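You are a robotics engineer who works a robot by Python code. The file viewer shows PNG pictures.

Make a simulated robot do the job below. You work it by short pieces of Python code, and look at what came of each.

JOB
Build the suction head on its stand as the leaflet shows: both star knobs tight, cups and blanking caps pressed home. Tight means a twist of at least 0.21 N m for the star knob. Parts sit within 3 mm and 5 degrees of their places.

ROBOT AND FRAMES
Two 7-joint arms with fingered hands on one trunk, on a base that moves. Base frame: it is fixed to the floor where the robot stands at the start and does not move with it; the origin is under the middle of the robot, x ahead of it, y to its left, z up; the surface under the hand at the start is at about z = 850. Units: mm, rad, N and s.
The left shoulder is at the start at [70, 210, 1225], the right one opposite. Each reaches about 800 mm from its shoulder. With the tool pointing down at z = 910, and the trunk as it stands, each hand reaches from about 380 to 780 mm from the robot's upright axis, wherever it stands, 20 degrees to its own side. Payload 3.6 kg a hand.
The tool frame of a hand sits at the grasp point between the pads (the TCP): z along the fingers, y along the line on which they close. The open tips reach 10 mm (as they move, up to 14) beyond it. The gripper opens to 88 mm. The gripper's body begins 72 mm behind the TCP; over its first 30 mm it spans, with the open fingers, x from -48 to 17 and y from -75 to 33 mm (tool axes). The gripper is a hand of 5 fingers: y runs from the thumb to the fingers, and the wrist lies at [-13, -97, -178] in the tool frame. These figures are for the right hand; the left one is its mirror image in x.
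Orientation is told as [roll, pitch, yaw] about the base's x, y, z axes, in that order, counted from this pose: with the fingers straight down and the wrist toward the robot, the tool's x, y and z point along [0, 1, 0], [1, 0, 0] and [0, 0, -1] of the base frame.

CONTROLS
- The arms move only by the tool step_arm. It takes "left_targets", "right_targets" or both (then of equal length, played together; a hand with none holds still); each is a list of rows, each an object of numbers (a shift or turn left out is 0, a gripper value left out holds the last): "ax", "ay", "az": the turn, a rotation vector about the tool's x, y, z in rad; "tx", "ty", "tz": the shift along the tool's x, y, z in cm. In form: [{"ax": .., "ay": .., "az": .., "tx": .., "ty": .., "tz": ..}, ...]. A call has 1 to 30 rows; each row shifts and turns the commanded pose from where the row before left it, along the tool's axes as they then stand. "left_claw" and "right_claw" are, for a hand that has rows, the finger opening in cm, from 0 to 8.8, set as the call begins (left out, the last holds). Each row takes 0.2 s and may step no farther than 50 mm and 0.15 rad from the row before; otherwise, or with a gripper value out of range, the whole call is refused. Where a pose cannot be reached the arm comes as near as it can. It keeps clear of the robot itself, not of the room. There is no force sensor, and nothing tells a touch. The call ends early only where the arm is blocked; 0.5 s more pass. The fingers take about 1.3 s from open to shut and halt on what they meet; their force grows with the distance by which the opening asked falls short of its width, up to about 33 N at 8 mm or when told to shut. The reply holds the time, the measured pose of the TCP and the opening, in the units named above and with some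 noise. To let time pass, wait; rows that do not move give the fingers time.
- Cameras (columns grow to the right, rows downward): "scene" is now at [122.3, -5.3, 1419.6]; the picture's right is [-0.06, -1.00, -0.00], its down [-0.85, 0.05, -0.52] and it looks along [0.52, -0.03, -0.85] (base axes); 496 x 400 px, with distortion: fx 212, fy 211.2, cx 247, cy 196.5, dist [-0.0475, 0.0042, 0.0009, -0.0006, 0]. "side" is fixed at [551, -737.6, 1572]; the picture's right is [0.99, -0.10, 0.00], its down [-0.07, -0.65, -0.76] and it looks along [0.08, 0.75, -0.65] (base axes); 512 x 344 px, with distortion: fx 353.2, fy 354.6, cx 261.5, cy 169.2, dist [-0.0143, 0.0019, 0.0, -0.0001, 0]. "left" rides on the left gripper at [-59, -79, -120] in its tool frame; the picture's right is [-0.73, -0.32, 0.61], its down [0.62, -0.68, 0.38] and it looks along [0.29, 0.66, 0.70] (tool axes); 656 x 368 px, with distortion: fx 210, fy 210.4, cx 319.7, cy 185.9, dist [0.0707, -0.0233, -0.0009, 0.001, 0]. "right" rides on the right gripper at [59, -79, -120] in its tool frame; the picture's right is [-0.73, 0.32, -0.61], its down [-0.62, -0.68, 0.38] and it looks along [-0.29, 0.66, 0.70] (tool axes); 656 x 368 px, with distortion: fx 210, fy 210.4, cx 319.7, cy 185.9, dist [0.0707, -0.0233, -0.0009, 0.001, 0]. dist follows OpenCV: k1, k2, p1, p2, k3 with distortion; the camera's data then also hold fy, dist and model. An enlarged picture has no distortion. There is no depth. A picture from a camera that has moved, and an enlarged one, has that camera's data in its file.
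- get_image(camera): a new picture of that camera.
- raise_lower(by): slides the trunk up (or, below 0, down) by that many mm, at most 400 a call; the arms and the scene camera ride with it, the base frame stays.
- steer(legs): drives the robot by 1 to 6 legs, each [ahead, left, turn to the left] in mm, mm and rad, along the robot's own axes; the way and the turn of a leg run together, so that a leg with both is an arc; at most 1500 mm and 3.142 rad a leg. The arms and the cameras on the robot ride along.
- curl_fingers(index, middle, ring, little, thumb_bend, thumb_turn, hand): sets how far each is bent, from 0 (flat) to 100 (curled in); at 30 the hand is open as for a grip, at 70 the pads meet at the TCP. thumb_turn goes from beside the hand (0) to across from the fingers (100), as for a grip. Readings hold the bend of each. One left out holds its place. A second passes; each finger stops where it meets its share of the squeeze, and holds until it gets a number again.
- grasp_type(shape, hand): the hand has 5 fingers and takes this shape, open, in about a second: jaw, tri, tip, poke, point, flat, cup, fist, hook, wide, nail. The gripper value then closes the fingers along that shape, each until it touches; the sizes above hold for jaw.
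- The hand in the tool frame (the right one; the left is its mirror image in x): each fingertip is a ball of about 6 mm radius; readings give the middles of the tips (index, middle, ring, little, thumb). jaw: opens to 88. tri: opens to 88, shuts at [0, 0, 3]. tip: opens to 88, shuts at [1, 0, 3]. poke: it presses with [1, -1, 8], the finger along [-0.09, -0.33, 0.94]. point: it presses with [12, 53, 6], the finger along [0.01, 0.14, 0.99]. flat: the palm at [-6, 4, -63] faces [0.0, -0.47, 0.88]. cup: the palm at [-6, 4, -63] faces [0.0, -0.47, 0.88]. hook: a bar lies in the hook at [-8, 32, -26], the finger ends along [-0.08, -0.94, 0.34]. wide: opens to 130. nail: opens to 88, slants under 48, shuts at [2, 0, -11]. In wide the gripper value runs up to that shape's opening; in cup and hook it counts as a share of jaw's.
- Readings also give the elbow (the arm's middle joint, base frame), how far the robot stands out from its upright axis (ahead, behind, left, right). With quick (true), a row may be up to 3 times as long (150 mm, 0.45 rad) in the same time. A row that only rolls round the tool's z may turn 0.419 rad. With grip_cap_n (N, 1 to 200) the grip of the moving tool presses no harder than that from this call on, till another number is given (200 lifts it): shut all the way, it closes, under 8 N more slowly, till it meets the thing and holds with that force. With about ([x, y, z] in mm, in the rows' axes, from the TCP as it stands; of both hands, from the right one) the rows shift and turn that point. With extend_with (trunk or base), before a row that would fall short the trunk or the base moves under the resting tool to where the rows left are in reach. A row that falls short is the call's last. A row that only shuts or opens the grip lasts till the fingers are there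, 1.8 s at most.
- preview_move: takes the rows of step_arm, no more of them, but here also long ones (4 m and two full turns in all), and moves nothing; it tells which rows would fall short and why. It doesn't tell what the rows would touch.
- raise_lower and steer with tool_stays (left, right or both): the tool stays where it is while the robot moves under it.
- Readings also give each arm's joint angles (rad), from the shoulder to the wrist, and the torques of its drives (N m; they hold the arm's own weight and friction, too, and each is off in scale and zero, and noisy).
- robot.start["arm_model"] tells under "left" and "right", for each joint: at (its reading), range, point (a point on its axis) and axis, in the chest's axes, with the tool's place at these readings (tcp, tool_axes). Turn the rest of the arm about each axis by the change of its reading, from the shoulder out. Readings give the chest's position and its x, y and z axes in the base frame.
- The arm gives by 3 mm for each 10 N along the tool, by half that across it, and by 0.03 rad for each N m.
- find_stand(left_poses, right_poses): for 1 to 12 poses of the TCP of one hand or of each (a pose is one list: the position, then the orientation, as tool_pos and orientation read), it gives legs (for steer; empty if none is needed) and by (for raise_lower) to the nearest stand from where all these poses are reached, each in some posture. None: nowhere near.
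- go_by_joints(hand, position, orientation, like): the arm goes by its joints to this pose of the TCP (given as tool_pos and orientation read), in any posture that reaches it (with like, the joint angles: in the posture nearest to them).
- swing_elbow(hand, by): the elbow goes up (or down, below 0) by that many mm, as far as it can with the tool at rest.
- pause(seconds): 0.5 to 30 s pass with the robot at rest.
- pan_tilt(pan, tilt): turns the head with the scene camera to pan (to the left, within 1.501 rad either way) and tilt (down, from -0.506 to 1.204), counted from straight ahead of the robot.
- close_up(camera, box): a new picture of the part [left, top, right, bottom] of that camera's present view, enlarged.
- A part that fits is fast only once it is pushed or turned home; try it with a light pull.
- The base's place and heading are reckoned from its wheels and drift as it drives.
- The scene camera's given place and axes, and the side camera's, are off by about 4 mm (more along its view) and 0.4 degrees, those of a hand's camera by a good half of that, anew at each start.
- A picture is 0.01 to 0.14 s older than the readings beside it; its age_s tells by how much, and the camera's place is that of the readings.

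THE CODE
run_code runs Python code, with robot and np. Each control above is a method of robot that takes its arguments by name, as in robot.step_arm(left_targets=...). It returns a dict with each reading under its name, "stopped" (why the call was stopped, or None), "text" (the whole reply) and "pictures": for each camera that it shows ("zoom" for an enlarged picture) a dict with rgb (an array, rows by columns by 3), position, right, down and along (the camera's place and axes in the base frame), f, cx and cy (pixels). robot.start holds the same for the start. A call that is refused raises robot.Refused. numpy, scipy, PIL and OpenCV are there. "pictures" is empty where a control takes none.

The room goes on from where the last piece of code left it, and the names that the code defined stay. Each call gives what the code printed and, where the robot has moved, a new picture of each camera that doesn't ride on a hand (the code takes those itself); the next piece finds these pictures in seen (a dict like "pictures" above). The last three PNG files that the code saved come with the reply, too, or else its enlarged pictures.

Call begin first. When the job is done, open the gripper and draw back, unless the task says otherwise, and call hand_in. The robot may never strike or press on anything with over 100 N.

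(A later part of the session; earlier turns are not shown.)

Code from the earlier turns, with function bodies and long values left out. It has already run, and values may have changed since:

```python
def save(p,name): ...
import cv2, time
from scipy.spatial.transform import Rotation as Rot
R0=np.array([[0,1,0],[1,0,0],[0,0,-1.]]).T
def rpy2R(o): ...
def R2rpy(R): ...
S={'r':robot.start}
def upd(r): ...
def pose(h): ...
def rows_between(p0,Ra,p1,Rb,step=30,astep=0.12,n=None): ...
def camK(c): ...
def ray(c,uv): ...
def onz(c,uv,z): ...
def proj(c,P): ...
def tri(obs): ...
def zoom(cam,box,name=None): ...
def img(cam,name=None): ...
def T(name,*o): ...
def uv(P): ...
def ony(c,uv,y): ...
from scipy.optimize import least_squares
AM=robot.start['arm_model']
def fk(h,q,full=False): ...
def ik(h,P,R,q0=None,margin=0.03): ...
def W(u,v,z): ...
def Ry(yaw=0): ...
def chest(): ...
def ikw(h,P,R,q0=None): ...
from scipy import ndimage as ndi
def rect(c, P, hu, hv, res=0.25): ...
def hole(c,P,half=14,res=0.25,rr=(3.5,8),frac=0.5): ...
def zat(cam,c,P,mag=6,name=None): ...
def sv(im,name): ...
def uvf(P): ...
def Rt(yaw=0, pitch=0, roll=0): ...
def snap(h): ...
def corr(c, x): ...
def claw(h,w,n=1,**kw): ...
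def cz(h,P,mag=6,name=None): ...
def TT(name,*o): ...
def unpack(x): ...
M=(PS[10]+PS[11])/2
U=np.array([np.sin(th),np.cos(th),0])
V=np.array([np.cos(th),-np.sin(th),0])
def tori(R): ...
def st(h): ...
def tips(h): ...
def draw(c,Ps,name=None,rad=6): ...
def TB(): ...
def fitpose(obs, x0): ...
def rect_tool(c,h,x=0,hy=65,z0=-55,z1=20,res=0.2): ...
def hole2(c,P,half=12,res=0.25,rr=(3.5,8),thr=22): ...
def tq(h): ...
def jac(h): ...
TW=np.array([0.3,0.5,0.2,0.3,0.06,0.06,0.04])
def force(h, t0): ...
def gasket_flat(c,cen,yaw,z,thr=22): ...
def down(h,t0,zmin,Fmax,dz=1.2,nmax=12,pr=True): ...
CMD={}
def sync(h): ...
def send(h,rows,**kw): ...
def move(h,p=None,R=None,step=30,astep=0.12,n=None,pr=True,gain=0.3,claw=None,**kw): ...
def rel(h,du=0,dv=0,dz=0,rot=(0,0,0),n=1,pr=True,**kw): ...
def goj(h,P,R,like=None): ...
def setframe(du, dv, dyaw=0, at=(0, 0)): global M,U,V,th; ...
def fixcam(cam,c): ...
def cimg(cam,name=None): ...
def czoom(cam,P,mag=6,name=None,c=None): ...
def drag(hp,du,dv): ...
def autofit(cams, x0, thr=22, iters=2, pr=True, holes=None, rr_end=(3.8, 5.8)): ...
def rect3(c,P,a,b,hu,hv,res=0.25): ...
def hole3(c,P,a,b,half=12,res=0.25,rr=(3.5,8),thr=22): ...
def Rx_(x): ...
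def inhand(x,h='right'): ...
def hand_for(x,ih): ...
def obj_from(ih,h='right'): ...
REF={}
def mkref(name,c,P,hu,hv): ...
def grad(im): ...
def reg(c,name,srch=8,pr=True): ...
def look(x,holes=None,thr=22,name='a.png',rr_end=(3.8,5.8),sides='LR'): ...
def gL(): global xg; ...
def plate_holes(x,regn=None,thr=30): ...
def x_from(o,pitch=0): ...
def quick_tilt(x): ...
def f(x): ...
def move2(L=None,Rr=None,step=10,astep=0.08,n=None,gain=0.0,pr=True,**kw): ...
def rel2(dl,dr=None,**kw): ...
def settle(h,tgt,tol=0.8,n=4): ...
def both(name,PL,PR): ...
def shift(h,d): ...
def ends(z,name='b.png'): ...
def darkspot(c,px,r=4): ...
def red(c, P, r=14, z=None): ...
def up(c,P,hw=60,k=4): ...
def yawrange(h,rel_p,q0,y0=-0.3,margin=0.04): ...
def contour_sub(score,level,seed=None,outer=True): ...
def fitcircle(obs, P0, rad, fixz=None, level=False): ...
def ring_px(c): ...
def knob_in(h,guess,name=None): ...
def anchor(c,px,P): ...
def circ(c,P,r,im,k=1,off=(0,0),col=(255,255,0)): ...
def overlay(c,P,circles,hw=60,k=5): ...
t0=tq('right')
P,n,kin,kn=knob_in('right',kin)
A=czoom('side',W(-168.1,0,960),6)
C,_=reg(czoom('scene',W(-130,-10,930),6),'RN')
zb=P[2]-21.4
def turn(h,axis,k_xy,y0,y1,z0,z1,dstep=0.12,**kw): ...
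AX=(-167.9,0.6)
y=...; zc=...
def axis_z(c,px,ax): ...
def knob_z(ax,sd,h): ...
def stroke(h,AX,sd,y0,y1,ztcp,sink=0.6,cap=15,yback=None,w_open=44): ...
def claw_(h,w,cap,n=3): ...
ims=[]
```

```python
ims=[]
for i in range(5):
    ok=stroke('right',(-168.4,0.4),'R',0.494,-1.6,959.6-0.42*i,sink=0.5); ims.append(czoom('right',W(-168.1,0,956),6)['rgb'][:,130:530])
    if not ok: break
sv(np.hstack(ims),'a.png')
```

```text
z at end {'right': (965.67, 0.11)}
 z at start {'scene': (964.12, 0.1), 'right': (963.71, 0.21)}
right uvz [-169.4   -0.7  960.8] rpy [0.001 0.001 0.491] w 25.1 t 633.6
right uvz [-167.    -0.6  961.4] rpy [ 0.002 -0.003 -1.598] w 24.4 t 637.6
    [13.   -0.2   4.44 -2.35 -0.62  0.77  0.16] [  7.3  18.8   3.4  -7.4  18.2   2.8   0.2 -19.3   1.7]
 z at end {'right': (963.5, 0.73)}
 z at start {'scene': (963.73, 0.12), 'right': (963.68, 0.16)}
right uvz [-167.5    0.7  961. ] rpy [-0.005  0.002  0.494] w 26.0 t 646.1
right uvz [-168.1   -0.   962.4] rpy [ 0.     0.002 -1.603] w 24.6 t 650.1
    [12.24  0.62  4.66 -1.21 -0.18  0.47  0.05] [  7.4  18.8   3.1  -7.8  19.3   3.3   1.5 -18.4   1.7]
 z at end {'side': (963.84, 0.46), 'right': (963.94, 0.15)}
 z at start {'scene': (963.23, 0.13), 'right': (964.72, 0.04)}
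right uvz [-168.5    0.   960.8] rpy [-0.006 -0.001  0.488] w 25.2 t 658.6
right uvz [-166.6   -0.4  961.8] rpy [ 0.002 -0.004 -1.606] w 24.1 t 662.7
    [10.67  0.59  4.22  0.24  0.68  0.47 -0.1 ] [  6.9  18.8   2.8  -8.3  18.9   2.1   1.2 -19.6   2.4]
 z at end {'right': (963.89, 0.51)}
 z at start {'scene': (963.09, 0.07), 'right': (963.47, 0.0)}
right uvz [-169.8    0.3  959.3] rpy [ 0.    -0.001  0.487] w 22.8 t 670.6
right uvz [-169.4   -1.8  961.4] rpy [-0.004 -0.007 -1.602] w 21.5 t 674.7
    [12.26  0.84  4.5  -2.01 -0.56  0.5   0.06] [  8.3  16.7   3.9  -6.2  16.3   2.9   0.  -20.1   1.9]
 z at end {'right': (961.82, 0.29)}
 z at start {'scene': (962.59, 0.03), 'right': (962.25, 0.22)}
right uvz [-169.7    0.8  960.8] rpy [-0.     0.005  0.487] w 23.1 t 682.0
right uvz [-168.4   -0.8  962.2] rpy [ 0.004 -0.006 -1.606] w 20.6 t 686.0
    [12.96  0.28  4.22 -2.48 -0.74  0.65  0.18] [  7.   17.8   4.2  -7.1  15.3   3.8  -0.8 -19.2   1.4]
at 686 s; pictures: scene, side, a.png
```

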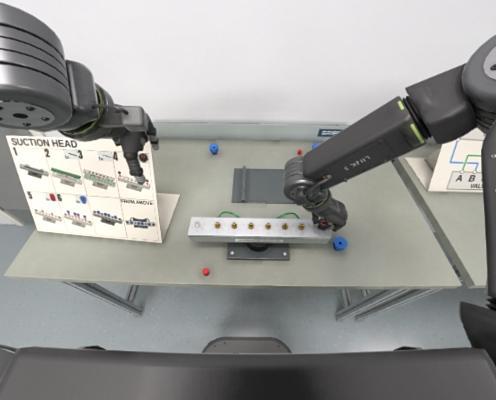

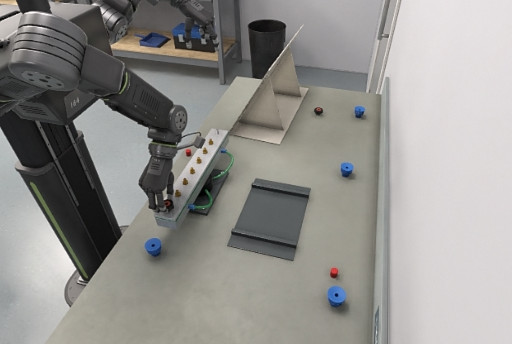

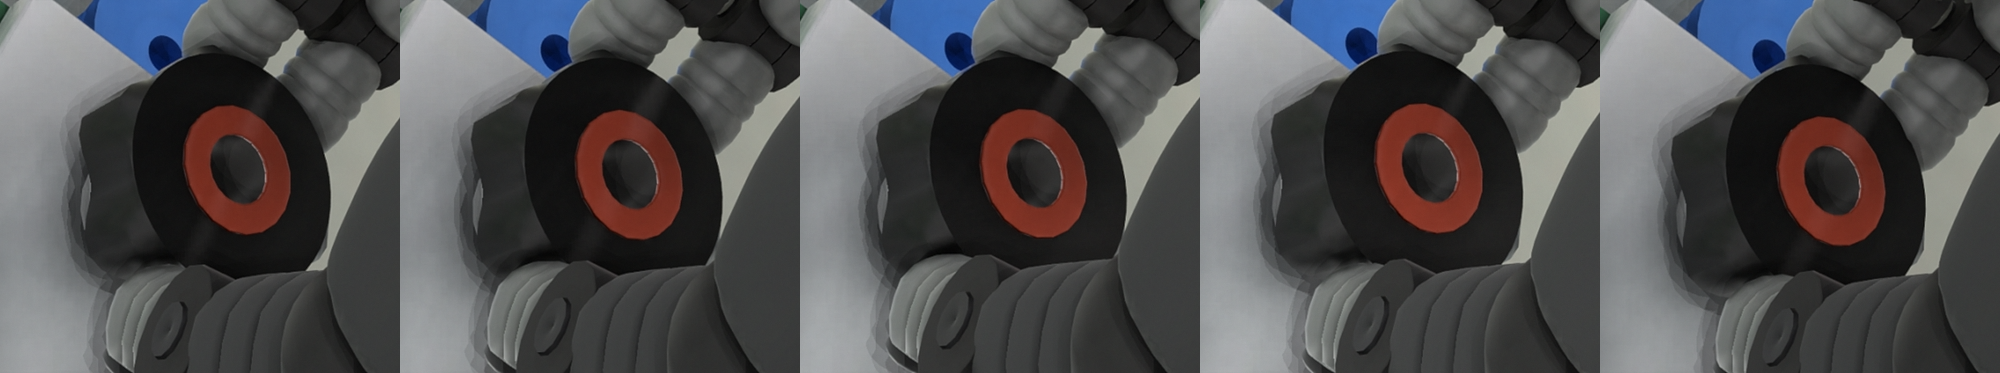

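```python
def stroke(h,AX,sd,y0,y1,ztcp,sink=0.5,cap=15,w_open=44,measure=True):
    claw_(h,w_open,cap=30); sync(h); yc=tori(CMD[h][1])[2]; zc=uvf(CMD[h][0])[2]
    turn(h,AX,(0,0),yc,y0,zc,ztcp,dstep=0.14)
    for i in range(3):
        e=np.array([AX[0],AX[1],ztcp])-uvf(pose(h)[0])
        if np.abs(e).max()<1.2: break
        rel(h,*(0.6*e),n=2,pr=False); CMD[h]=(W(AX[0],AX[1],ztcp),CMD[h][1])
    kz=knob_z((np.sign(AX[0])*168.1,0),sd,h) if measure else None
    claw_(h,15,cap=cap,n=6); p0=uvf(pose(h)[0])
    ok=turn(h,AX,(0,0),y0,y1,ztcp,ztcp-sink); print('knob',kz,'tcp',p0.round(1),'->',uvf(pose(h)[0]).round(1),tori(pose(h)[1]).round(3),'w',S['r'][h+'_width'],'tips x',np.array(S['r'][h+'_fingertips'])[[0,1,4],0])
    return ok
ims=[]
for i in range(5):
    ok=stroke('right',(-168.4,0.4),'R',0.494,-1.6,958.2-0.42*i); ims.append(czoom('right',W(-168.1,0,956),6)['rgb'][:,130:530])
    if not ok: break
sv(np.hstack(ims),'a.png')
```

```text
knob {'scene': (962.01, 0.1), 'right': (962.37, 0.3)} tcp [-167.8    0.9  957.2] -> [-168.5    0.3  957.4] [-0.002  0.002 -1.601] w 24.5 tips x [ 7.6 -8.1 -1.1]
knob {'scene': (961.64, 0.07), 'right': (962.18, 0.39)} tcp [-168.1    0.9  958.6] -> [-167.9    1.   958.9] [ 0.    -0.005 -1.601] w 21.4 tips x [ 7.3 -8.4  0.6]
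knob {'scene': (961.3, 0.02), 'right': (961.19, 1.3)} tcp [-168.3   -0.7  955.7] -> [-166.7   -0.9  956.7] [ 0.002  0.001 -1.596] w 24.4 tips x [ 7.2 -8.5  0.1]
knob {'scene': (960.78, 0.22), 'right': (961.79, 1.21)} tcp [-167.6   -0.8  958.4] -> [-167.9   -0.9  956.6] [ 0.     0.002 -1.607] w 22.3 tips x [ 8.3 -7.9 -0.5]
knob {'scene': (960.38, 0.13), 'right': (961.21, 1.49)} tcp [-168.7    0.1  956.6] -> [-169.6    0.1  956.5] [ 0.    -0.004 -1.595] w 20.6 tips x [ 8.  -7.  -2.9]
at 750 s; pictures: scene, side, a.png
```

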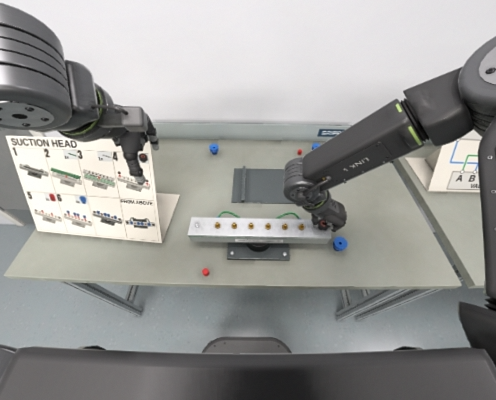

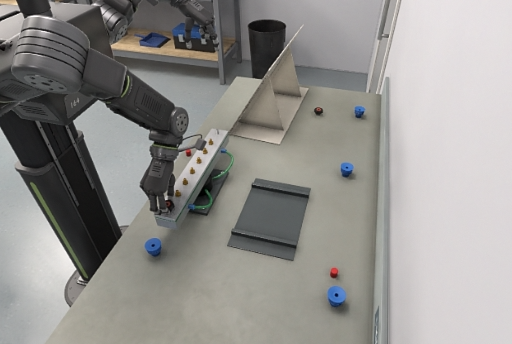

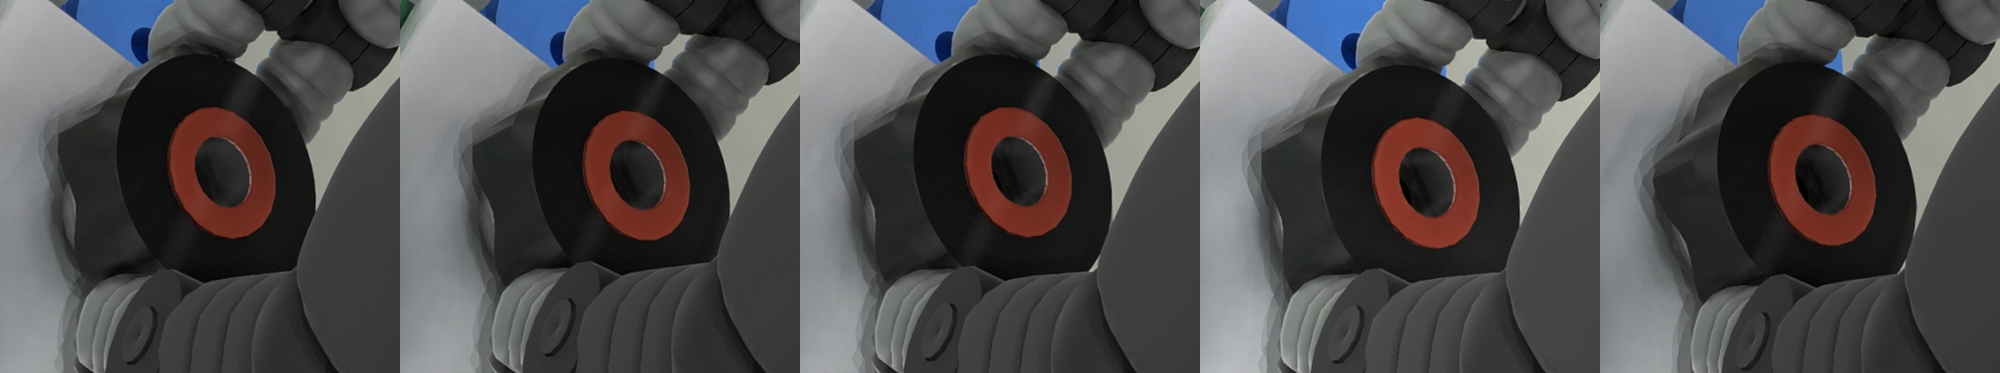

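```python
def avgtq(h,n=8):
    T_=[]
    for i in range(n): upd(robot.pause(seconds=0.5)); T_.append(tq(h))
    T_=np.array(T_); return T_.mean(0),T_.std(0)
def wrench(h,t1,t0):
    J=jac(h); w=np.linalg.lstsq(J.T/TW[:,None],-(t1-t0)/TW,rcond=None)[0]
    return np.array([w[:3]@U,w[:3]@V,w[2]]).round(1),np.array([w[3:]@U,w[3:]@V,w[5]]).round(3)
t1,s1=avgtq('right'); claw_('right',44,30); t2,s2=avgtq('right'); print(t1,s1,t2,s2); print(wrench('right',t1,t2))
print(knob_z((-168.1,0),'R','right'))
czoom('right',W(-168.1,0,956),6,'a.png'); czoom('side',W(-168.1,0,950),6,'b.png');
```

```text
[11.995  0.401  4.37  -1.056 -0.029  0.294  0.163] [0.24  0.191 0.137 0.142 0.092 0.019 0.041] [11.459  0.348  3.575 -0.762 -0.106  0.477 -0.02 ] [0.132 0.08  0.117 0.107 0.024 0.014 0.017]
(array([-1.7, -0.1, -1.4]), array([ 0.062, -0.015,  0.187]))
{'right': (959.36, 0.43)}
at 760 s; pictures: scene, side, a.png, b.png
```

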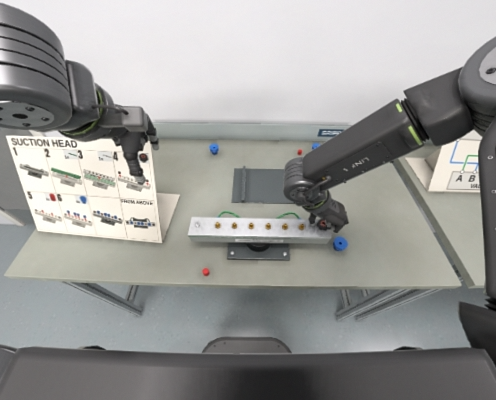

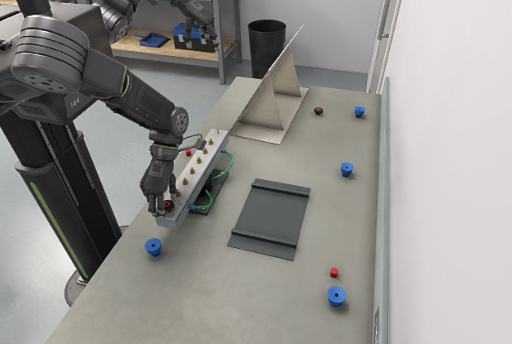

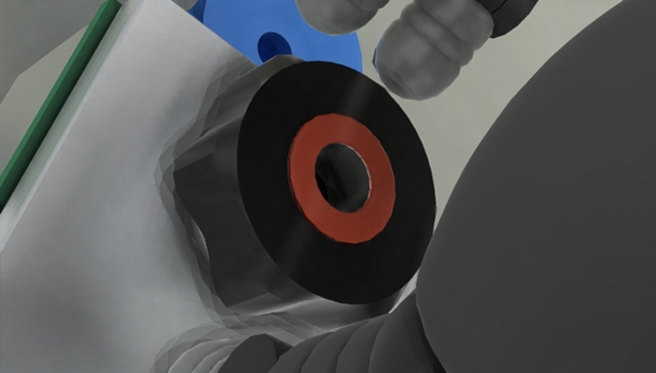

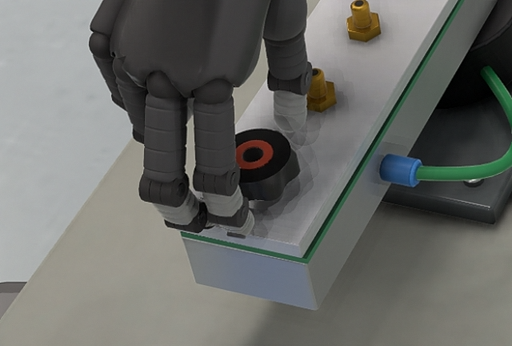

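```python
def lobe_angle(h,ax,ztop,name=None):
    # angle (mod 60 deg) of the lobes from the dark outline of the head's lower edge
    c=czoom(h,W(ax[0],ax[1],ztop-4),6); px,_=red(c,W(ax[0],ax[1],ztop),r=8); Pk=onz(c,px,ztop)
    im,X=rect(c,Pk-[0,0,12],24,24,0.1); g=cv2.GaussianBlur(np.log(im.astype(np.float32).mean(2)+8),(0,0),1.5)
    cam=c['position']-Pk; a0=np.arctan2(cam@U,cam@V)
    an=a0+np.linspace(-0.75,0.75,61); rr=np.arange(13,20,0.1); prof=[]
    for a in an:
        xs=(24-rr*np.sin(a))/0.1; ys=(24-rr*np.cos(a))/0.1; v=ndi.map_coordinates(g,[ys,xs],order=1); d=np.gradient(v); prof.append(rr[np.argmax(d)])
    prof=np.array(prof); Am=np.c_[np.ones(61),np.cos(6*an),np.sin(6*an)]; co=np.linalg.lstsq(Am,prof,rcond=None)[0]
    ang=np.arctan2(co[2],co[1])/6
    if name:
        im=np.ascontiguousarray(np.clip(255*(im/255.)**0.5,0,255).astype(np.uint8))
        for k in range(6): a=ang+k*np.pi/3; cv2.line(im,(240,240),(int(240-200*np.sin(a)),int(240-200*np.cos(a))),(255,255,0),1)
        sv(im,name)
    return round(float(ang),3),round(float(np.hypot(co[1],co[2])),2)
la=lobe_angle('right',(-168.1,0),959.9,'a.png'); print(la)
def valley_yaw(ang,near): 
    y=ang+np.pi/6; return y+np.round((near-y)/(np.pi/3))*np.pi/3
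y0=valley_yaw(la[0],-0.1); print(y0)
sync('right'); turn('right',(-168.4,0.3),(0,0),tori(CMD['right'][1])[2],y0,uvf(CMD['right'][0])[2],955.8,dstep=0.14); settle('right',[-168.3,0.2,955.8],tol=1.0)
print(lobe_angle('right',(-168.1,0),959.9,'b.png'))
tb,_=avgtq('right',5)
```

```text
(0.407, 1.38)
-0.1165987755982989
right uvz [-168.7   -0.   955.6] rpy [-0.002  0.001 -0.122] w 43.9 t 765.8
(0.392, 1.88)
at 768 s; pictures: scene, side, a.png, b.png
```

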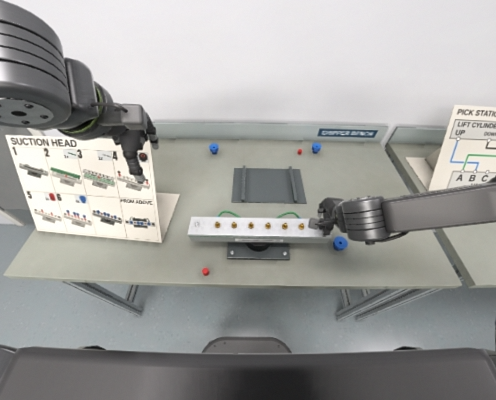

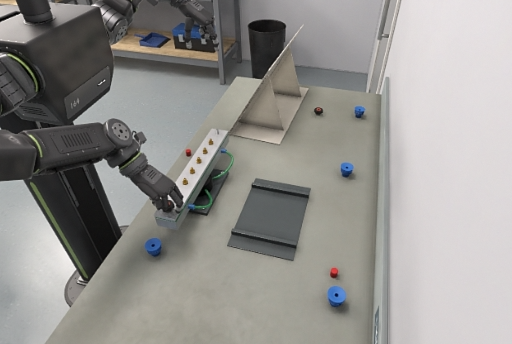

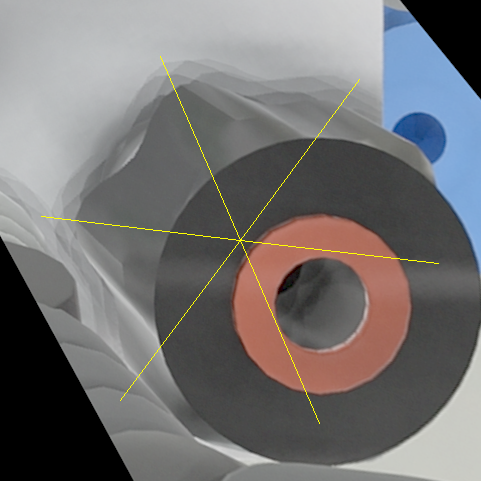

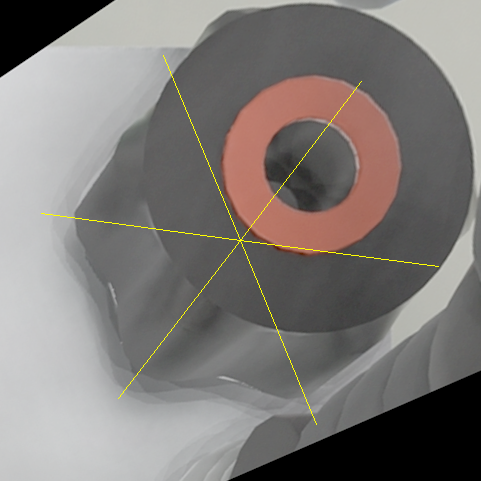

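```python
def tighten(h,AX,ax,y0,tb,ztcp,steps=7,dy=0.07,Tmax=0.42,ztop=959.9):
    y=y0
    for i in range(steps):
        turn(h,AX,(0,0),y,y-dy,ztcp,ztcp,dstep=0.035); y-=dy
        t1,_=avgtq(h,3); F,T_=wrench(h,t1,tb)
        try: la=lobe_angle(h,ax,ztop)
        except Exception: la=None
        print('yaw',round(tori(pose(h)[1])[2],3),'F',F,'T',T_,'lobes',la,'w',S['r'][h+'_width'],'tips x',np.array(S['r'][h+'_fingertips'])[[0,1,4],0])
        if T_[2]>Tmax: break
    return y
claw_('right',0,33,n=6); CMD['right']=(W(-168.3,0.2,955.8),Rt(y0)); t1,_=avgtq('right',3); print(wrench('right',t1,tb),S['r']['right_width'])
y=tighten('right',(-168.3,0.2),(-168.1,0),y0,tb,955.8)
czoom('right',W(-168.1,0,956),6,'a.png');
```

```text
(array([ 5.7,  2.2, -1.9]), array([ 0.022, -0.051,  0.044])) 20.4
yaw -0.193 F [ 5.2 -0.3 -2.2] T [-0.258 -0.328 -0.253] lobes (0.337, 2.16) w 19.3 tips x [  5.9 -12.2  -2.4]
yaw -0.258 F [ 7.9  0.3 -2.1] T [-0.274 -0.136 -0.066] lobes (0.352, 2.14) w 19.6 tips x [  5.9 -14.4  -5.5]
yaw -0.329 F [ 5.   1.3 -2.6] T [-0.248 -0.569 -0.367] lobes (0.42, 1.72) w 18.9 tips x [ 6.9 -5.9 -6.1]
yaw -0.394 F [ 4.8  2.6 -4.4] T [-0.063 -0.97  -0.325] lobes (0.103, 1.52) w 18.5 tips x [  8.5 -10.    2.3]
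yaw -0.476 F [ 0.3 -1.7 -3.6] T [-0.184 -0.841 -0.414] lobes (0.188, 2.07) w 18.9 tips x [ 6.7 -8.1  0.8]
yaw -0.541 F [ 1.3 -2.7 -4. ] T [-0.468 -0.731 -0.242] lobes (0.184, 1.78) w 19.1 tips x [ 6.5 -7.9 -1.1]
yaw -0.61 F [ 1.9 -1.3 -4.8] T [-0.51  -0.861 -0.241] lobes (0.2, 1.63) w 18.6 tips x [ 6.6 -9.8 -2.3]
at 789 s; pictures: scene, side, a.png
```

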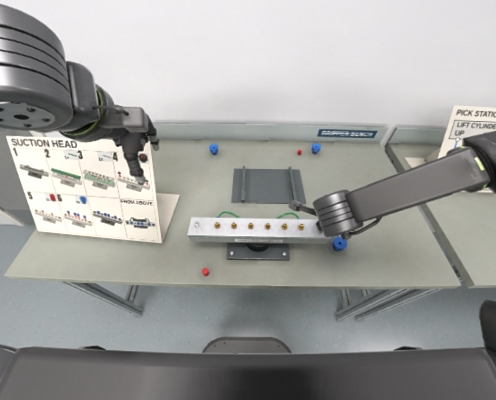

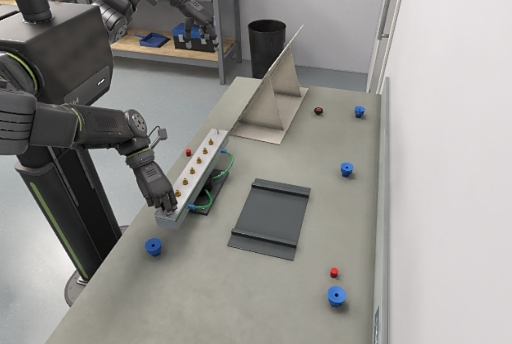

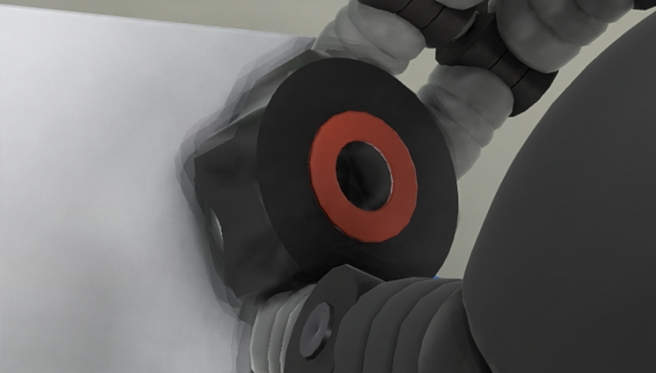

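```python
t1,s1=avgtq('right',10); print(t1,s1,S['r']['right_bend'],np.array(S['r']['right_fingertips'])[[0,1,4]].ravel()); a1=lobe_angle('right',(-168.1,0),959.9,'a.png'); st('right')
claw_('right',44,30); t2,s2=avgtq('right',10); print(t2,s2); st('right'); print(wrench('right',t1,t2)); print(a1,lobe_angle('right',(-168.1,0),959.9,'b.png'))
print(knob_z((-168.1,0),'R','right')); J=jac('right'); print(J[3:].round(2))
```

```text
[10.519 -1.731  6.417  0.633 -0.87  -0.471  0.205] [0.172 0.237 0.182 0.116 0.029 0.059 0.042] [59.0, 62.0, 100.0, 100.0, 60.0, 100.0] [  7.3  17.2   3.5  -8.   15.    3.1  -1.2 -19.1   1.9]
right uvz [-170.3   -2.   956.1] rpy [-0.006  0.    -0.609] w 18.6 t 794.2
[ 9.776 -0.891  4.565  0.571 -0.354  0.334 -0.02 ] [0.137 0.127 0.107 0.143 0.014 0.014 0.025]
right uvz [-168.3   -0.1  957.3] rpy [-0.003  0.    -0.613] w 43.6 t 801.3
(array([-4.5, -1.4, -1. ]), array([-0.012, -0.115,  0.058]))
(0.194, 1.74) (0.269, 1.42)
{'right': (960.06, 0.76)}
[[-0.35  0.37  0.44  0.34  0.27 -0.92  0.33]
 [-0.94 -0.14 -0.84  0.48  0.78  0.03 -0.5 ]
 [ 0.   -0.92  0.31  0.81 -0.57 -0.4  -0.8 ]]
at 801 s; pictures: scene, side, a.png, b.png
```

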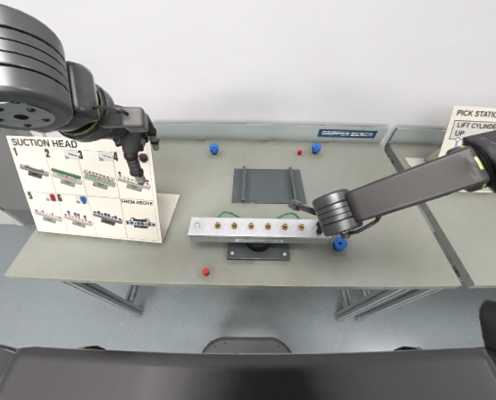

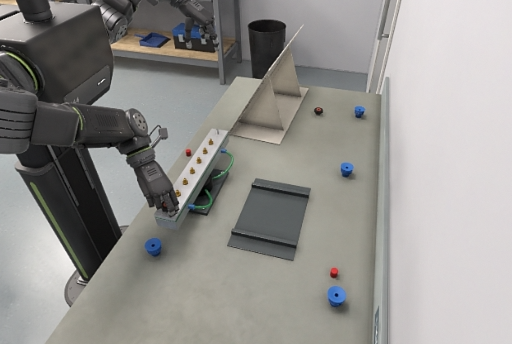

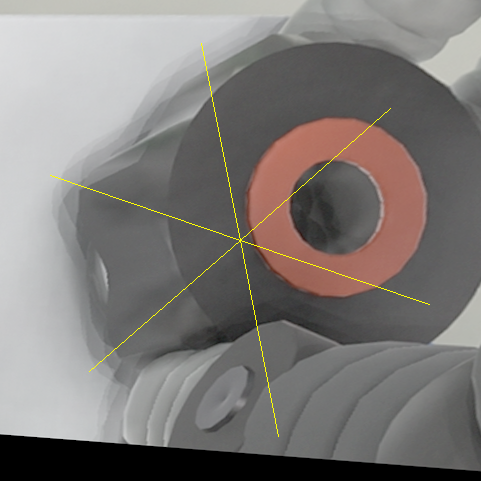

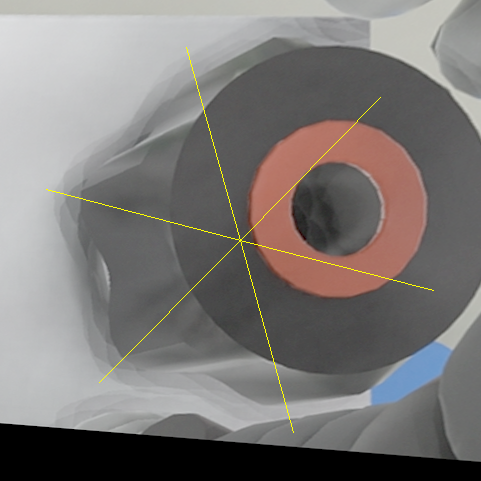

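```python
def wrench2(h,dt,sT=0.06):
    J=jac(h); Am=J.T/TW[:,None]; b=-dt/TW; pr_=np.zeros((2,6)); pr_[0,3]=pr_[1,4]=1/sT
    w=np.linalg.lstsq(np.vstack([Am,pr_]),np.r_[b,0,0],rcond=None)[0]; p,R=pose(h)
    return (R.T@w[:3]).round(1),round(float(w[5]),3)
def go_yaw(h,AX,y0,ztcp,k_xy=(0,0)):
    sync(h); turn(h,AX,k_xy,tori(CMD[h][1])[2],y0+0.06,uvf(CMD[h][0])[2],ztcp,dstep=0.14); turn(h,AX,k_xy,y0+0.06,y0,ztcp,ztcp,dstep=0.03)
    tg=W(AX[0],AX[1],ztcp)-Rt(y0)@np.array([*k_xy,0])
    for i in range(3):
        e=uvf(tg)-uvf(pose(h)[0])
        if np.abs(e).max()<1.0: break
        rel(h,*(0.6*e),n=2,pr=False)
    CMD[h]=(tg,Rt(y0))
def trial(h,AX,ax,y0,ztcp,cap,steps=8,dy=0.06,k_xy=(0,0),ztop=959.9,w=0,Tmax=0.5):
    go_yaw(h,AX,y0,ztcp,k_xy); base=[]
    for i in range(steps): turn(h,AX,k_xy,y0-i*dy,y0-(i+1)*dy,ztcp,ztcp,dstep=0.03); base.append(avgtq(h,3)[0])
    base=np.array(base); ii=np.arange(steps); base=np.array([np.polyval(np.polyfit(ii,base[:,j],1),ii) for j in range(7)]).T
    go_yaw(h,AX,y0,ztcp,k_xy); a0=lobe_angle(h,ax,ztop); claw_(h,w,cap,n=6)
    for i in range(steps):
        turn(h,AX,k_xy,y0-i*dy,y0-(i+1)*dy,ztcp,ztcp,dstep=0.03); t1=avgtq(h,3)[0]; F,T_=wrench2(h,t1-base[i])
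        print(round((i+1)*dy,2),'F(tool)',F,'Tz',T_,'dJ7',round((t1-base[i])[6],2),'w',S['r'][h+'_width'],'tips x',np.array(S['r'][h+'_fingertips'])[[0,1,4],0])
        if T_>Tmax: break
    claw_(h,46,30); a1=lobe_angle(h,ax,ztop); print('lobes',a0,'->',a1); return a1
print(wrench2('right',t1-t2))
a=trial('right',(-168.3,0.2),(-168.1,0),valley_yaw(0.27,-0.2),955.8,24)
```

```text
(array([-5. ,  1.7,  0.8]), 0.11)
0.06 F(tool) [ 2.   0.2 -2. ] Tz 0.016 dJ7 -0.06 w 21.7 tips x [ 8.2 -6.6 -0.3]
0.12 F(tool) [ 3.3  1.7 -1.6] Tz 0.11 dJ7 -0.04 w 21.4 tips x [ 8.2 -7.  -1. ]
0.18 F(tool) [ 3.9  0.5 -1.1] Tz 0.242 dJ7 0.07 w 20.6 tips x [ 8.2 -8.6  0.3]
0.24 F(tool) [ 2.1  0.7 -0.8] Tz 0.216 dJ7 0.1 w 21.2 tips x [ 6.9 -6.5  0.1]
0.3 F(tool) [ 2.6  1.8 -1. ] Tz 0.19 dJ7 0.05 w 20.9 tips x [ 8.8 -5.4  0.6]
0.36 F(tool) [ 1.2  2.7 -1.4] Tz 0.303 dJ7 0.17 w 21.3 tips x [ 8.8 -6.   1.6]
0.42 F(tool) [ 2.3  3.5 -1.7] Tz 0.306 dJ7 0.13 w 21.7 tips x [ 8.8 -6.   1.6]
0.48 F(tool) [ 3.7  1.3 -1.2] Tz 0.305 dJ7 0.11 w 21.7 tips x [ 8.8 -8.9 -0.7]
lobes (0.22, 2.06) -> (0.039, 1.56)
at 849 s; pictures: scene, side, 1598_zoom.png, 1634_zoom.png
```

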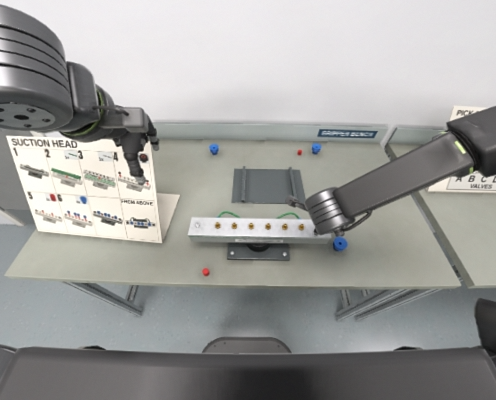

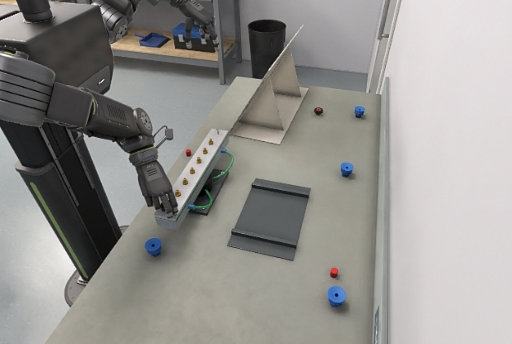

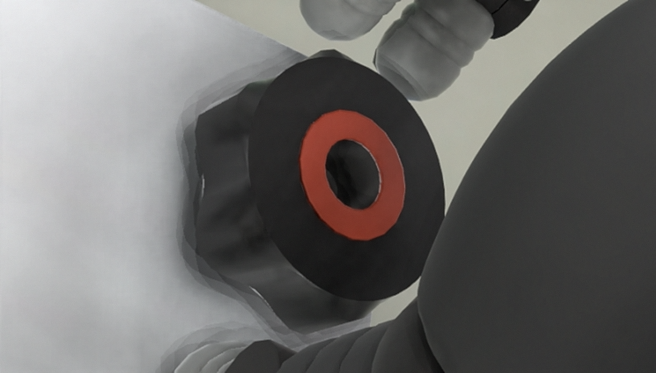

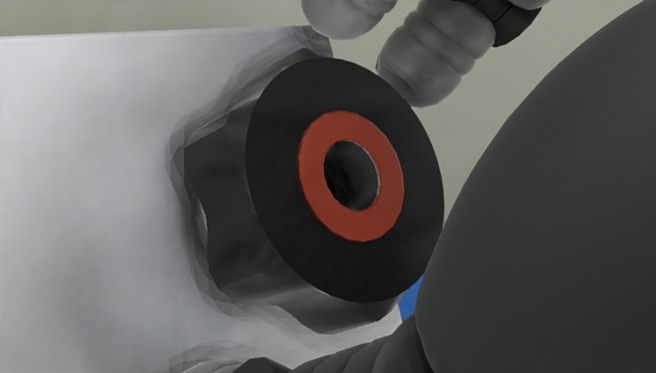

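```python
a=trial('right',(-168.3,0.2),(-168.1,0),valley_yaw(a[0],-0.2),955.8,24,Tmax=0.45)
print(knob_z((-168.1,0),'R','right')); czoom('side',W(-168.1,0,950),6,'b.png');
```

```text
0.06 F(tool) [3.9 2.5 1.6] Tz 0.085 dJ7 -0.06 w 21.7 tips x [ 8.  -8.2 -1.2]
0.12 F(tool) [ 4.2  2.  -0.6] Tz 0.131 dJ7 -0.04 w 21.9 tips x [ 7.8 -8.2 -1.8]
0.18 F(tool) [4.3 2.3 1.7] Tz 0.241 dJ7 0.06 w 21.2 tips x [ 7.9 -8.2 -1.8]
0.24 F(tool) [4.7 0.8 1.3] Tz 0.298 dJ7 0.1 w 21.2 tips x [ 7.9 -8.2 -0.7]
0.3 F(tool) [3.7 1.7 1.1] Tz 0.326 dJ7 0.14 w 21.2 tips x [ 7.9 -8.2 -0.7]
0.36 F(tool) [4.6 2.  1.5] Tz 0.347 dJ7 0.13 w 21.8 tips x [ 6.  -8.2  1.4]
0.42 F(tool) [7.2 1.1 1.2] Tz 0.31 dJ7 0.03 w 21.8 tips x [ 6.  -8.2 -0.8]
0.48 F(tool) [5.6 2.7 1.7] Tz 0.34 dJ7 0.1 w 21.7 tips x [ 6.  -8.3 -2.1]
lobes (-0.003, 1.48) -> (-0.171, 1.44)
{'right': (961.61, 0.73)}
at 897 s; pictures: scene, side, b.png
```

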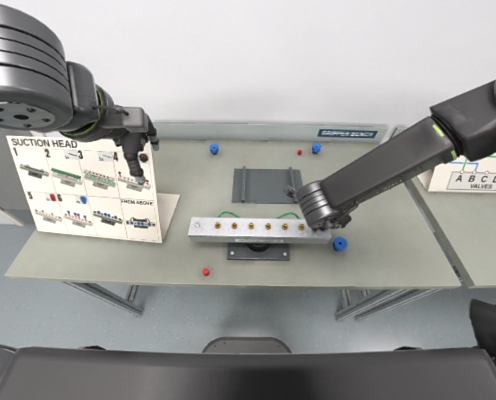

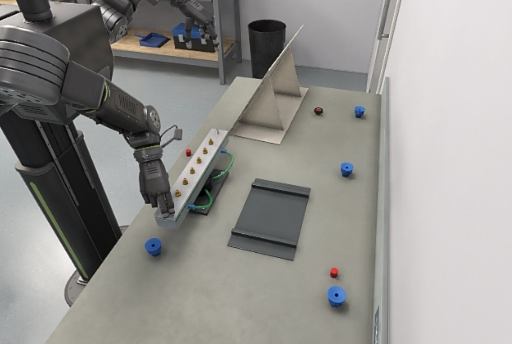

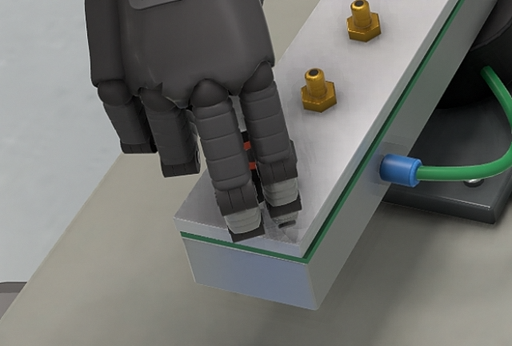

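```python
a=trial('right',(-168.3,0.2),(-168.1,0),valley_yaw(a[0],-0.3),955.8,24,k_xy=(-2.0,-0.5),Tmax=0.45)
```

```text
0.06 F(tool) [ 0.8 -0.9 -1.8] Tz 0.004 dJ7 -0.01 w 20.4 tips x [ 8.6 -6.8  0. ]
0.12 F(tool) [ 0.8 -1.1 -1.5] Tz 0.178 dJ7 0.12 w 20.4 tips x [  8.1 -10.3  -0.3]
0.18 F(tool) [2.8 2.4 1.7] Tz 0.217 dJ7 0.07 w 19.4 tips x [ 6.4 -4.  -0.7]
0.24 F(tool) [ 1.2  2.3 -1. ] Tz 0.263 dJ7 0.14 w 19.6 tips x [ 6.9 -7.  -1.2]
0.3 F(tool) [ 1.7  1.4 -1.3] Tz 0.351 dJ7 0.21 w 20.3 tips x [ 6.9 -4.   0.9]
0.36 F(tool) [1.5 0.9 1.5] Tz 0.327 dJ7 0.22 w 20.8 tips x [  6.9 -10.8   1.2]
0.42 F(tool) [3.2 0.4 1.1] Tz 0.153 dJ7 0.03 w 19.9 tips x [ 6.9 -5.  -0.9]
0.48 F(tool) [ 4.4  1.7 -1.5] Tz 0.26 dJ7 0.05 w 20.4 tips x [ 6.9 -5.9 -1. ]
lobes (-0.215, 1.1) -> (-0.328, 1.18)
at 946 s; pictures: scene, side, 1764_zoom.png, 1800_zoom.png
```

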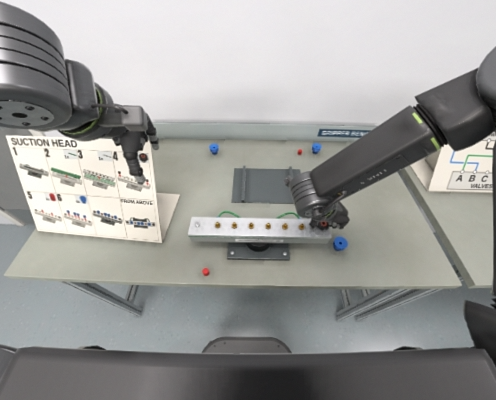

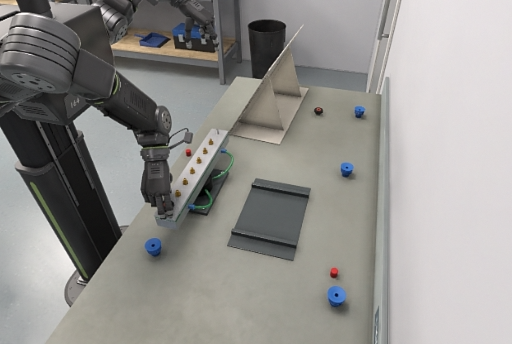

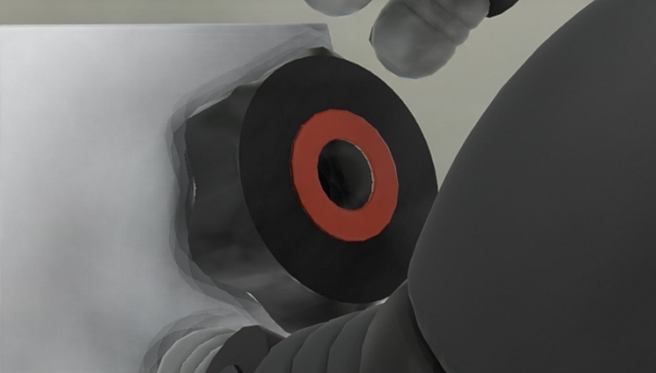

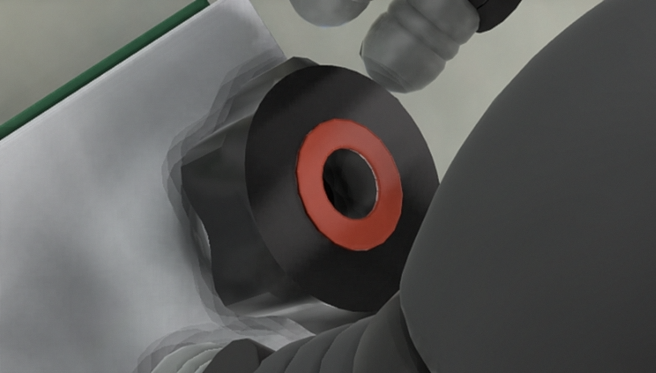

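```python
sync('right'); rel('right',dz=70,n=4); move('right',W(-200,20,1100),Rt(-0.2))
D=cimg('side'); K4=czoom('side',W(494,276,865),6,c=D); KB=onz(K4,red(K4,W(494,276,871.4))[0],871.4); print('knobB',uvf(KB))
C=cimg('scene'); Lz=czoom('scene',W(420,100,1000),2.4,'a.png',c=C); Ls=czoom('side',W(450,150,950),3,'b.png',c=D)
def rod(a,t):
    K=np.array([[0,-a[2],a[1]],[a[2],0,-a[0]],[-a[1],a[0],0]]); return np.eye(3)+np.sin(t)*K+(1-np.cos(t))*K@K
AMn={h:dict(ax=np.array(m['axis'])/np.linalg.norm(m['axis'],axis=1)[:,None],pt=np.array(m['point']),at=np.array(m['at']),tcp=np.array(m['tcp']),ta=np.array(m['tool_axes']).T,rg=np.array(m['range'])) for h,m in AM.items()}
def fk(h,q,full=False):
    m=AMn[h]; R=np.eye(3); t=np.zeros(3); pts=[]
    for i in range(7):
        p=m['pt'][i]; pts.append(R@p+t); Ri=rod(m['ax'][i],q[i]-m['at'][i]); t=R@(p-Ri@p)+t; R=R@Ri
    P=R@m['tcp']+t; Rt_=R@m['ta']; return (P,Rt_,pts) if full else (P,Rt_)
```

```text
right uvz [-167.7    2.4 1025. ] rpy [-0.004  0.005 -1.176] w 46.2 t 947.5
right uvz [-200.6   20.4 1101.8] rpy [-0.    -0.005 -0.204] w 46.2 t 949.8
knobB [504.245 274.733 871.4  ]
at 950 s; pictures: scene, side, a.png, b.png
```

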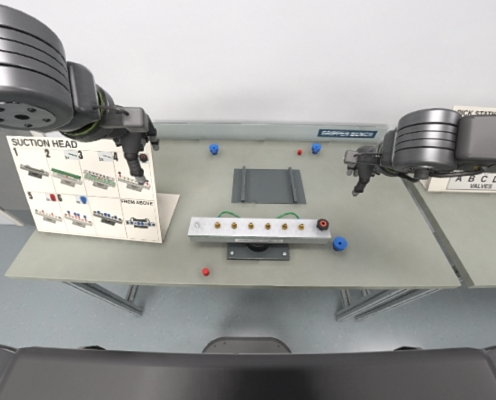

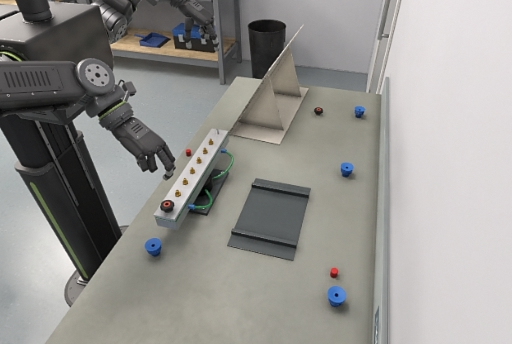

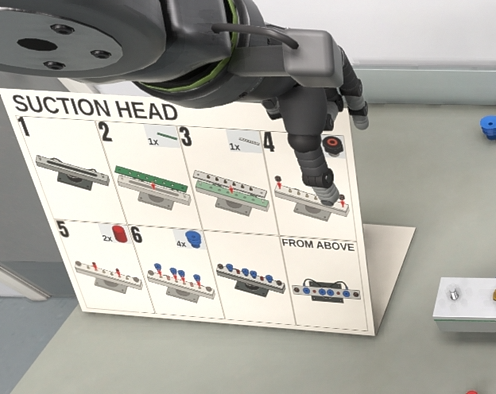

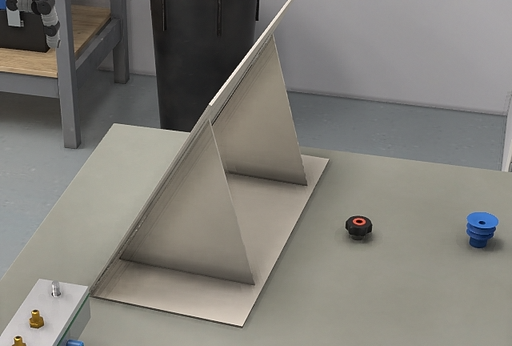

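```python
def onu(c,px,u):
    t,v=ray(c,px); k=(u-(t-M)@U)/(v@U); return uvf(t+k*v)
fr=uvf(onz(Ls,(92,297),851)); br=uvf(onz(Ls,(243,326),851)); bl=uvf(onz(Ls,(329,159),851)); print(fr,br,bl)
print('TR',onu(Ls,(208,104),276),'TL',uvf(tri([(D,(303,25)),(Lz,(1,89))])[0]), 'FL',uvf(onz(Lz,(82,312),851)),uvf(onz(Lz,(375,335),851)))
cupD=uvf(onz(Ls,(483,220),881)); print(cupD)
def leaf_d(X):
    # X: N x 3 in (u,v,z); distance to the leaflet wedge (conservative)
    vv=X[:,1]-0.055*(X[:,0]-280); z=X[:,2]; Pv=np.array([[-15,850],[140,1118],[180,850.]]); p=np.c_[vv,z]; d=np.full(len(X),1e9); ins=np.ones(len(X),bool)
    for i in range(3):
        a,b=Pv[i],Pv[(i+1)%3]; e=b-a; t=np.clip((p-a)@e/(e@e),0,1); d=np.minimum(d,np.linalg.norm(p-a-t[:,None]*e,axis=1)); ins&=(e[0]*(p[:,1]-a[1])-e[1]*(p[:,0]-a[0]))<0
    du=np.maximum(np.maximum(272-X[:,0],X[:,0]-725),0)
    return np.where(ins&(du==0),-d,np.hypot(np.where(ins,0,d),du))
def spheres(h,q):
    P,R,pts=fk(h,q,True); sx=1 if h=='right' else -1; S_=[]
    for t in np.linspace(0,1,6): S_.append([*(pts[1]+t*(pts[3]-pts[1])),65])
    for t in np.linspace(0,1,8): S_.append([*(pts[3]+t*(pts[5]-pts[3])),48 if t>0.2 else 60])
    for l,r in (((-13,-97,-178),45),((-13,-65,-135),42),((-13,-30,-95),42),((-13,-5,-55),45),((0,0,-15),38),((59,-79,-120),22)): S_.append([*(P+R@np.array([sx*l[0],l[1],l[2]])),r])
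    return np.array(S_),P,R
def clear_c(h,q,stand):
    S_,P,R=spheres(h,q); ua,va,zc,hd=stand; c_,s_=np.cos(hd),np.sin(hd)
    X=np.c_[ua+s_*S_[:,0]+c_*S_[:,1],va+c_*S_[:,0]-s_*S_[:,1],zc+S_[:,2]]
    return leaf_d(X)-S_[:,3],X,P,R
def plan(h,tgt,yaw,stand,q0,want=70):
    ua,va,zc,hd=stand; c_,s_=np.cos(hd),np.sin(hd); du,dv=tgt[0]-ua,tgt[1]-va
    Pt=np.array([c_*dv+s_*du,-s_*dv+c_*du,tgt[2]-zc]); Rg=Rot.from_rotvec([0,0,yaw-hd]).as_matrix()@R0
    rg=AMn[h]['rg']; lo=rg[:,0]+0.12; hi=rg[:,1]-0.12; lo[3]=0.45
    def f(q):
        d,X,P,R=clear_c(h,q,stand); E=R@Rg.T
        return np.r_[P-Pt,150*np.array([E[2,1]-E[1,2],E[0,2]-E[2,0],E[1,0]-E[0,1]]),100*(3-np.trace(E)),0.03*np.maximum(want-d,0)]
    s=least_squares(f,np.clip(q0,lo+.01,hi-.01),bounds=(lo,hi),max_nfev=40); return s.x,np.linalg.norm(s.fun[:7]),clear_c(h,s.x,stand)[0].min()
res=[]; t_=time.time()
for h,q0,yaws,uas in (('right',[1.8,0.3,-2.1,1.3,-2.0,1.0,-2.0],(0.8,1.3,1.7),(200,330,450)),('left',[2.0,0.4,-2.2,1.3,1.5,-0.9,1.0],(-0.8,-1.3,-1.7,1.3),(200,330,450))):
    for yaw in yaws:
        for ua in uas:
            for va,zc in ((-250,1225),(-250,1310)):
                q,e,cl=plan(h,[504,275,868],yaw,(ua,va,zc,0),np.array(q0))
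                if e<1.5: res.append((round(cl),h,yaw,ua,va,zc,q.round(2)))
for r_ in sorted(res,key=lambda r:-r[0])[:10]: print(r_)
print(time.time()-t_)
```

```text
[286.471  -7.801 851.   ] [277.196 177.731 851.   ] [694.967 205.811 851.   ]
TR [ 276.     134.611 1115.902] TL [ 693.959  163.613 1113.727] FL [715.661  15.221 851.   ] [291.412 -11.864 851.   ]
[530.843 425.389 881.   ]
(-3, 'left', -1.7, 450, -250, 1310, array([ 1.36,  0.27, -2.25,  0.99,  2.74, -0.7 , -1.68]))
(-6, 'left', 1.3, 330, -250, 1310, array([ 1.49,  0.15, -2.45,  1.29,  1.33, -1.23,  2.65]))
(-7, 'left', -1.7, 450, -250, 1225, array([ 1.61,  0.35, -2.3 ,  1.25,  2.74, -0.68, -1.54]))
(-8, 'left', -1.7, 330, -250, 1310, array([ 1.36,  0.5 , -2.23,  0.99,  2.74, -0.84, -1.87]))
(-9, 'left', -1.3, 450, -250, 1310, array([ 1.44,  0.33, -2.34,  1.24,  2.74, -0.29, -1.32]))
(-9, 'left', 1.3, 330, -250, 1225, array([ 1.73,  0.21, -2.45,  1.52,  1.43, -1.29,  2.64]))
(-10, 'left', -1.3, 450, -250, 1225, array([ 1.71,  0.37, -2.43,  1.47,  2.74, -0.29, -1.17]))
(-12, 'left', 1.3, 200, -250, 1310, array([ 1.51,  0.48, -2.45,  1.39,  1.13, -1.15,  2.54]))
(-15, 'right', 0.8, 450, -250, 1225, array([ 1.74,  0.05, -2.45,  1.51, -2.33,  0.29, -1.72]))
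(-15, 'right', 0.8, 450, -250, 1310, array([ 1.49,  0.02, -2.45,  1.28, -2.52,  0.26, -1.66]))
5.08546257019043
at 950 s; pictures: none, as the robot has not moved
```

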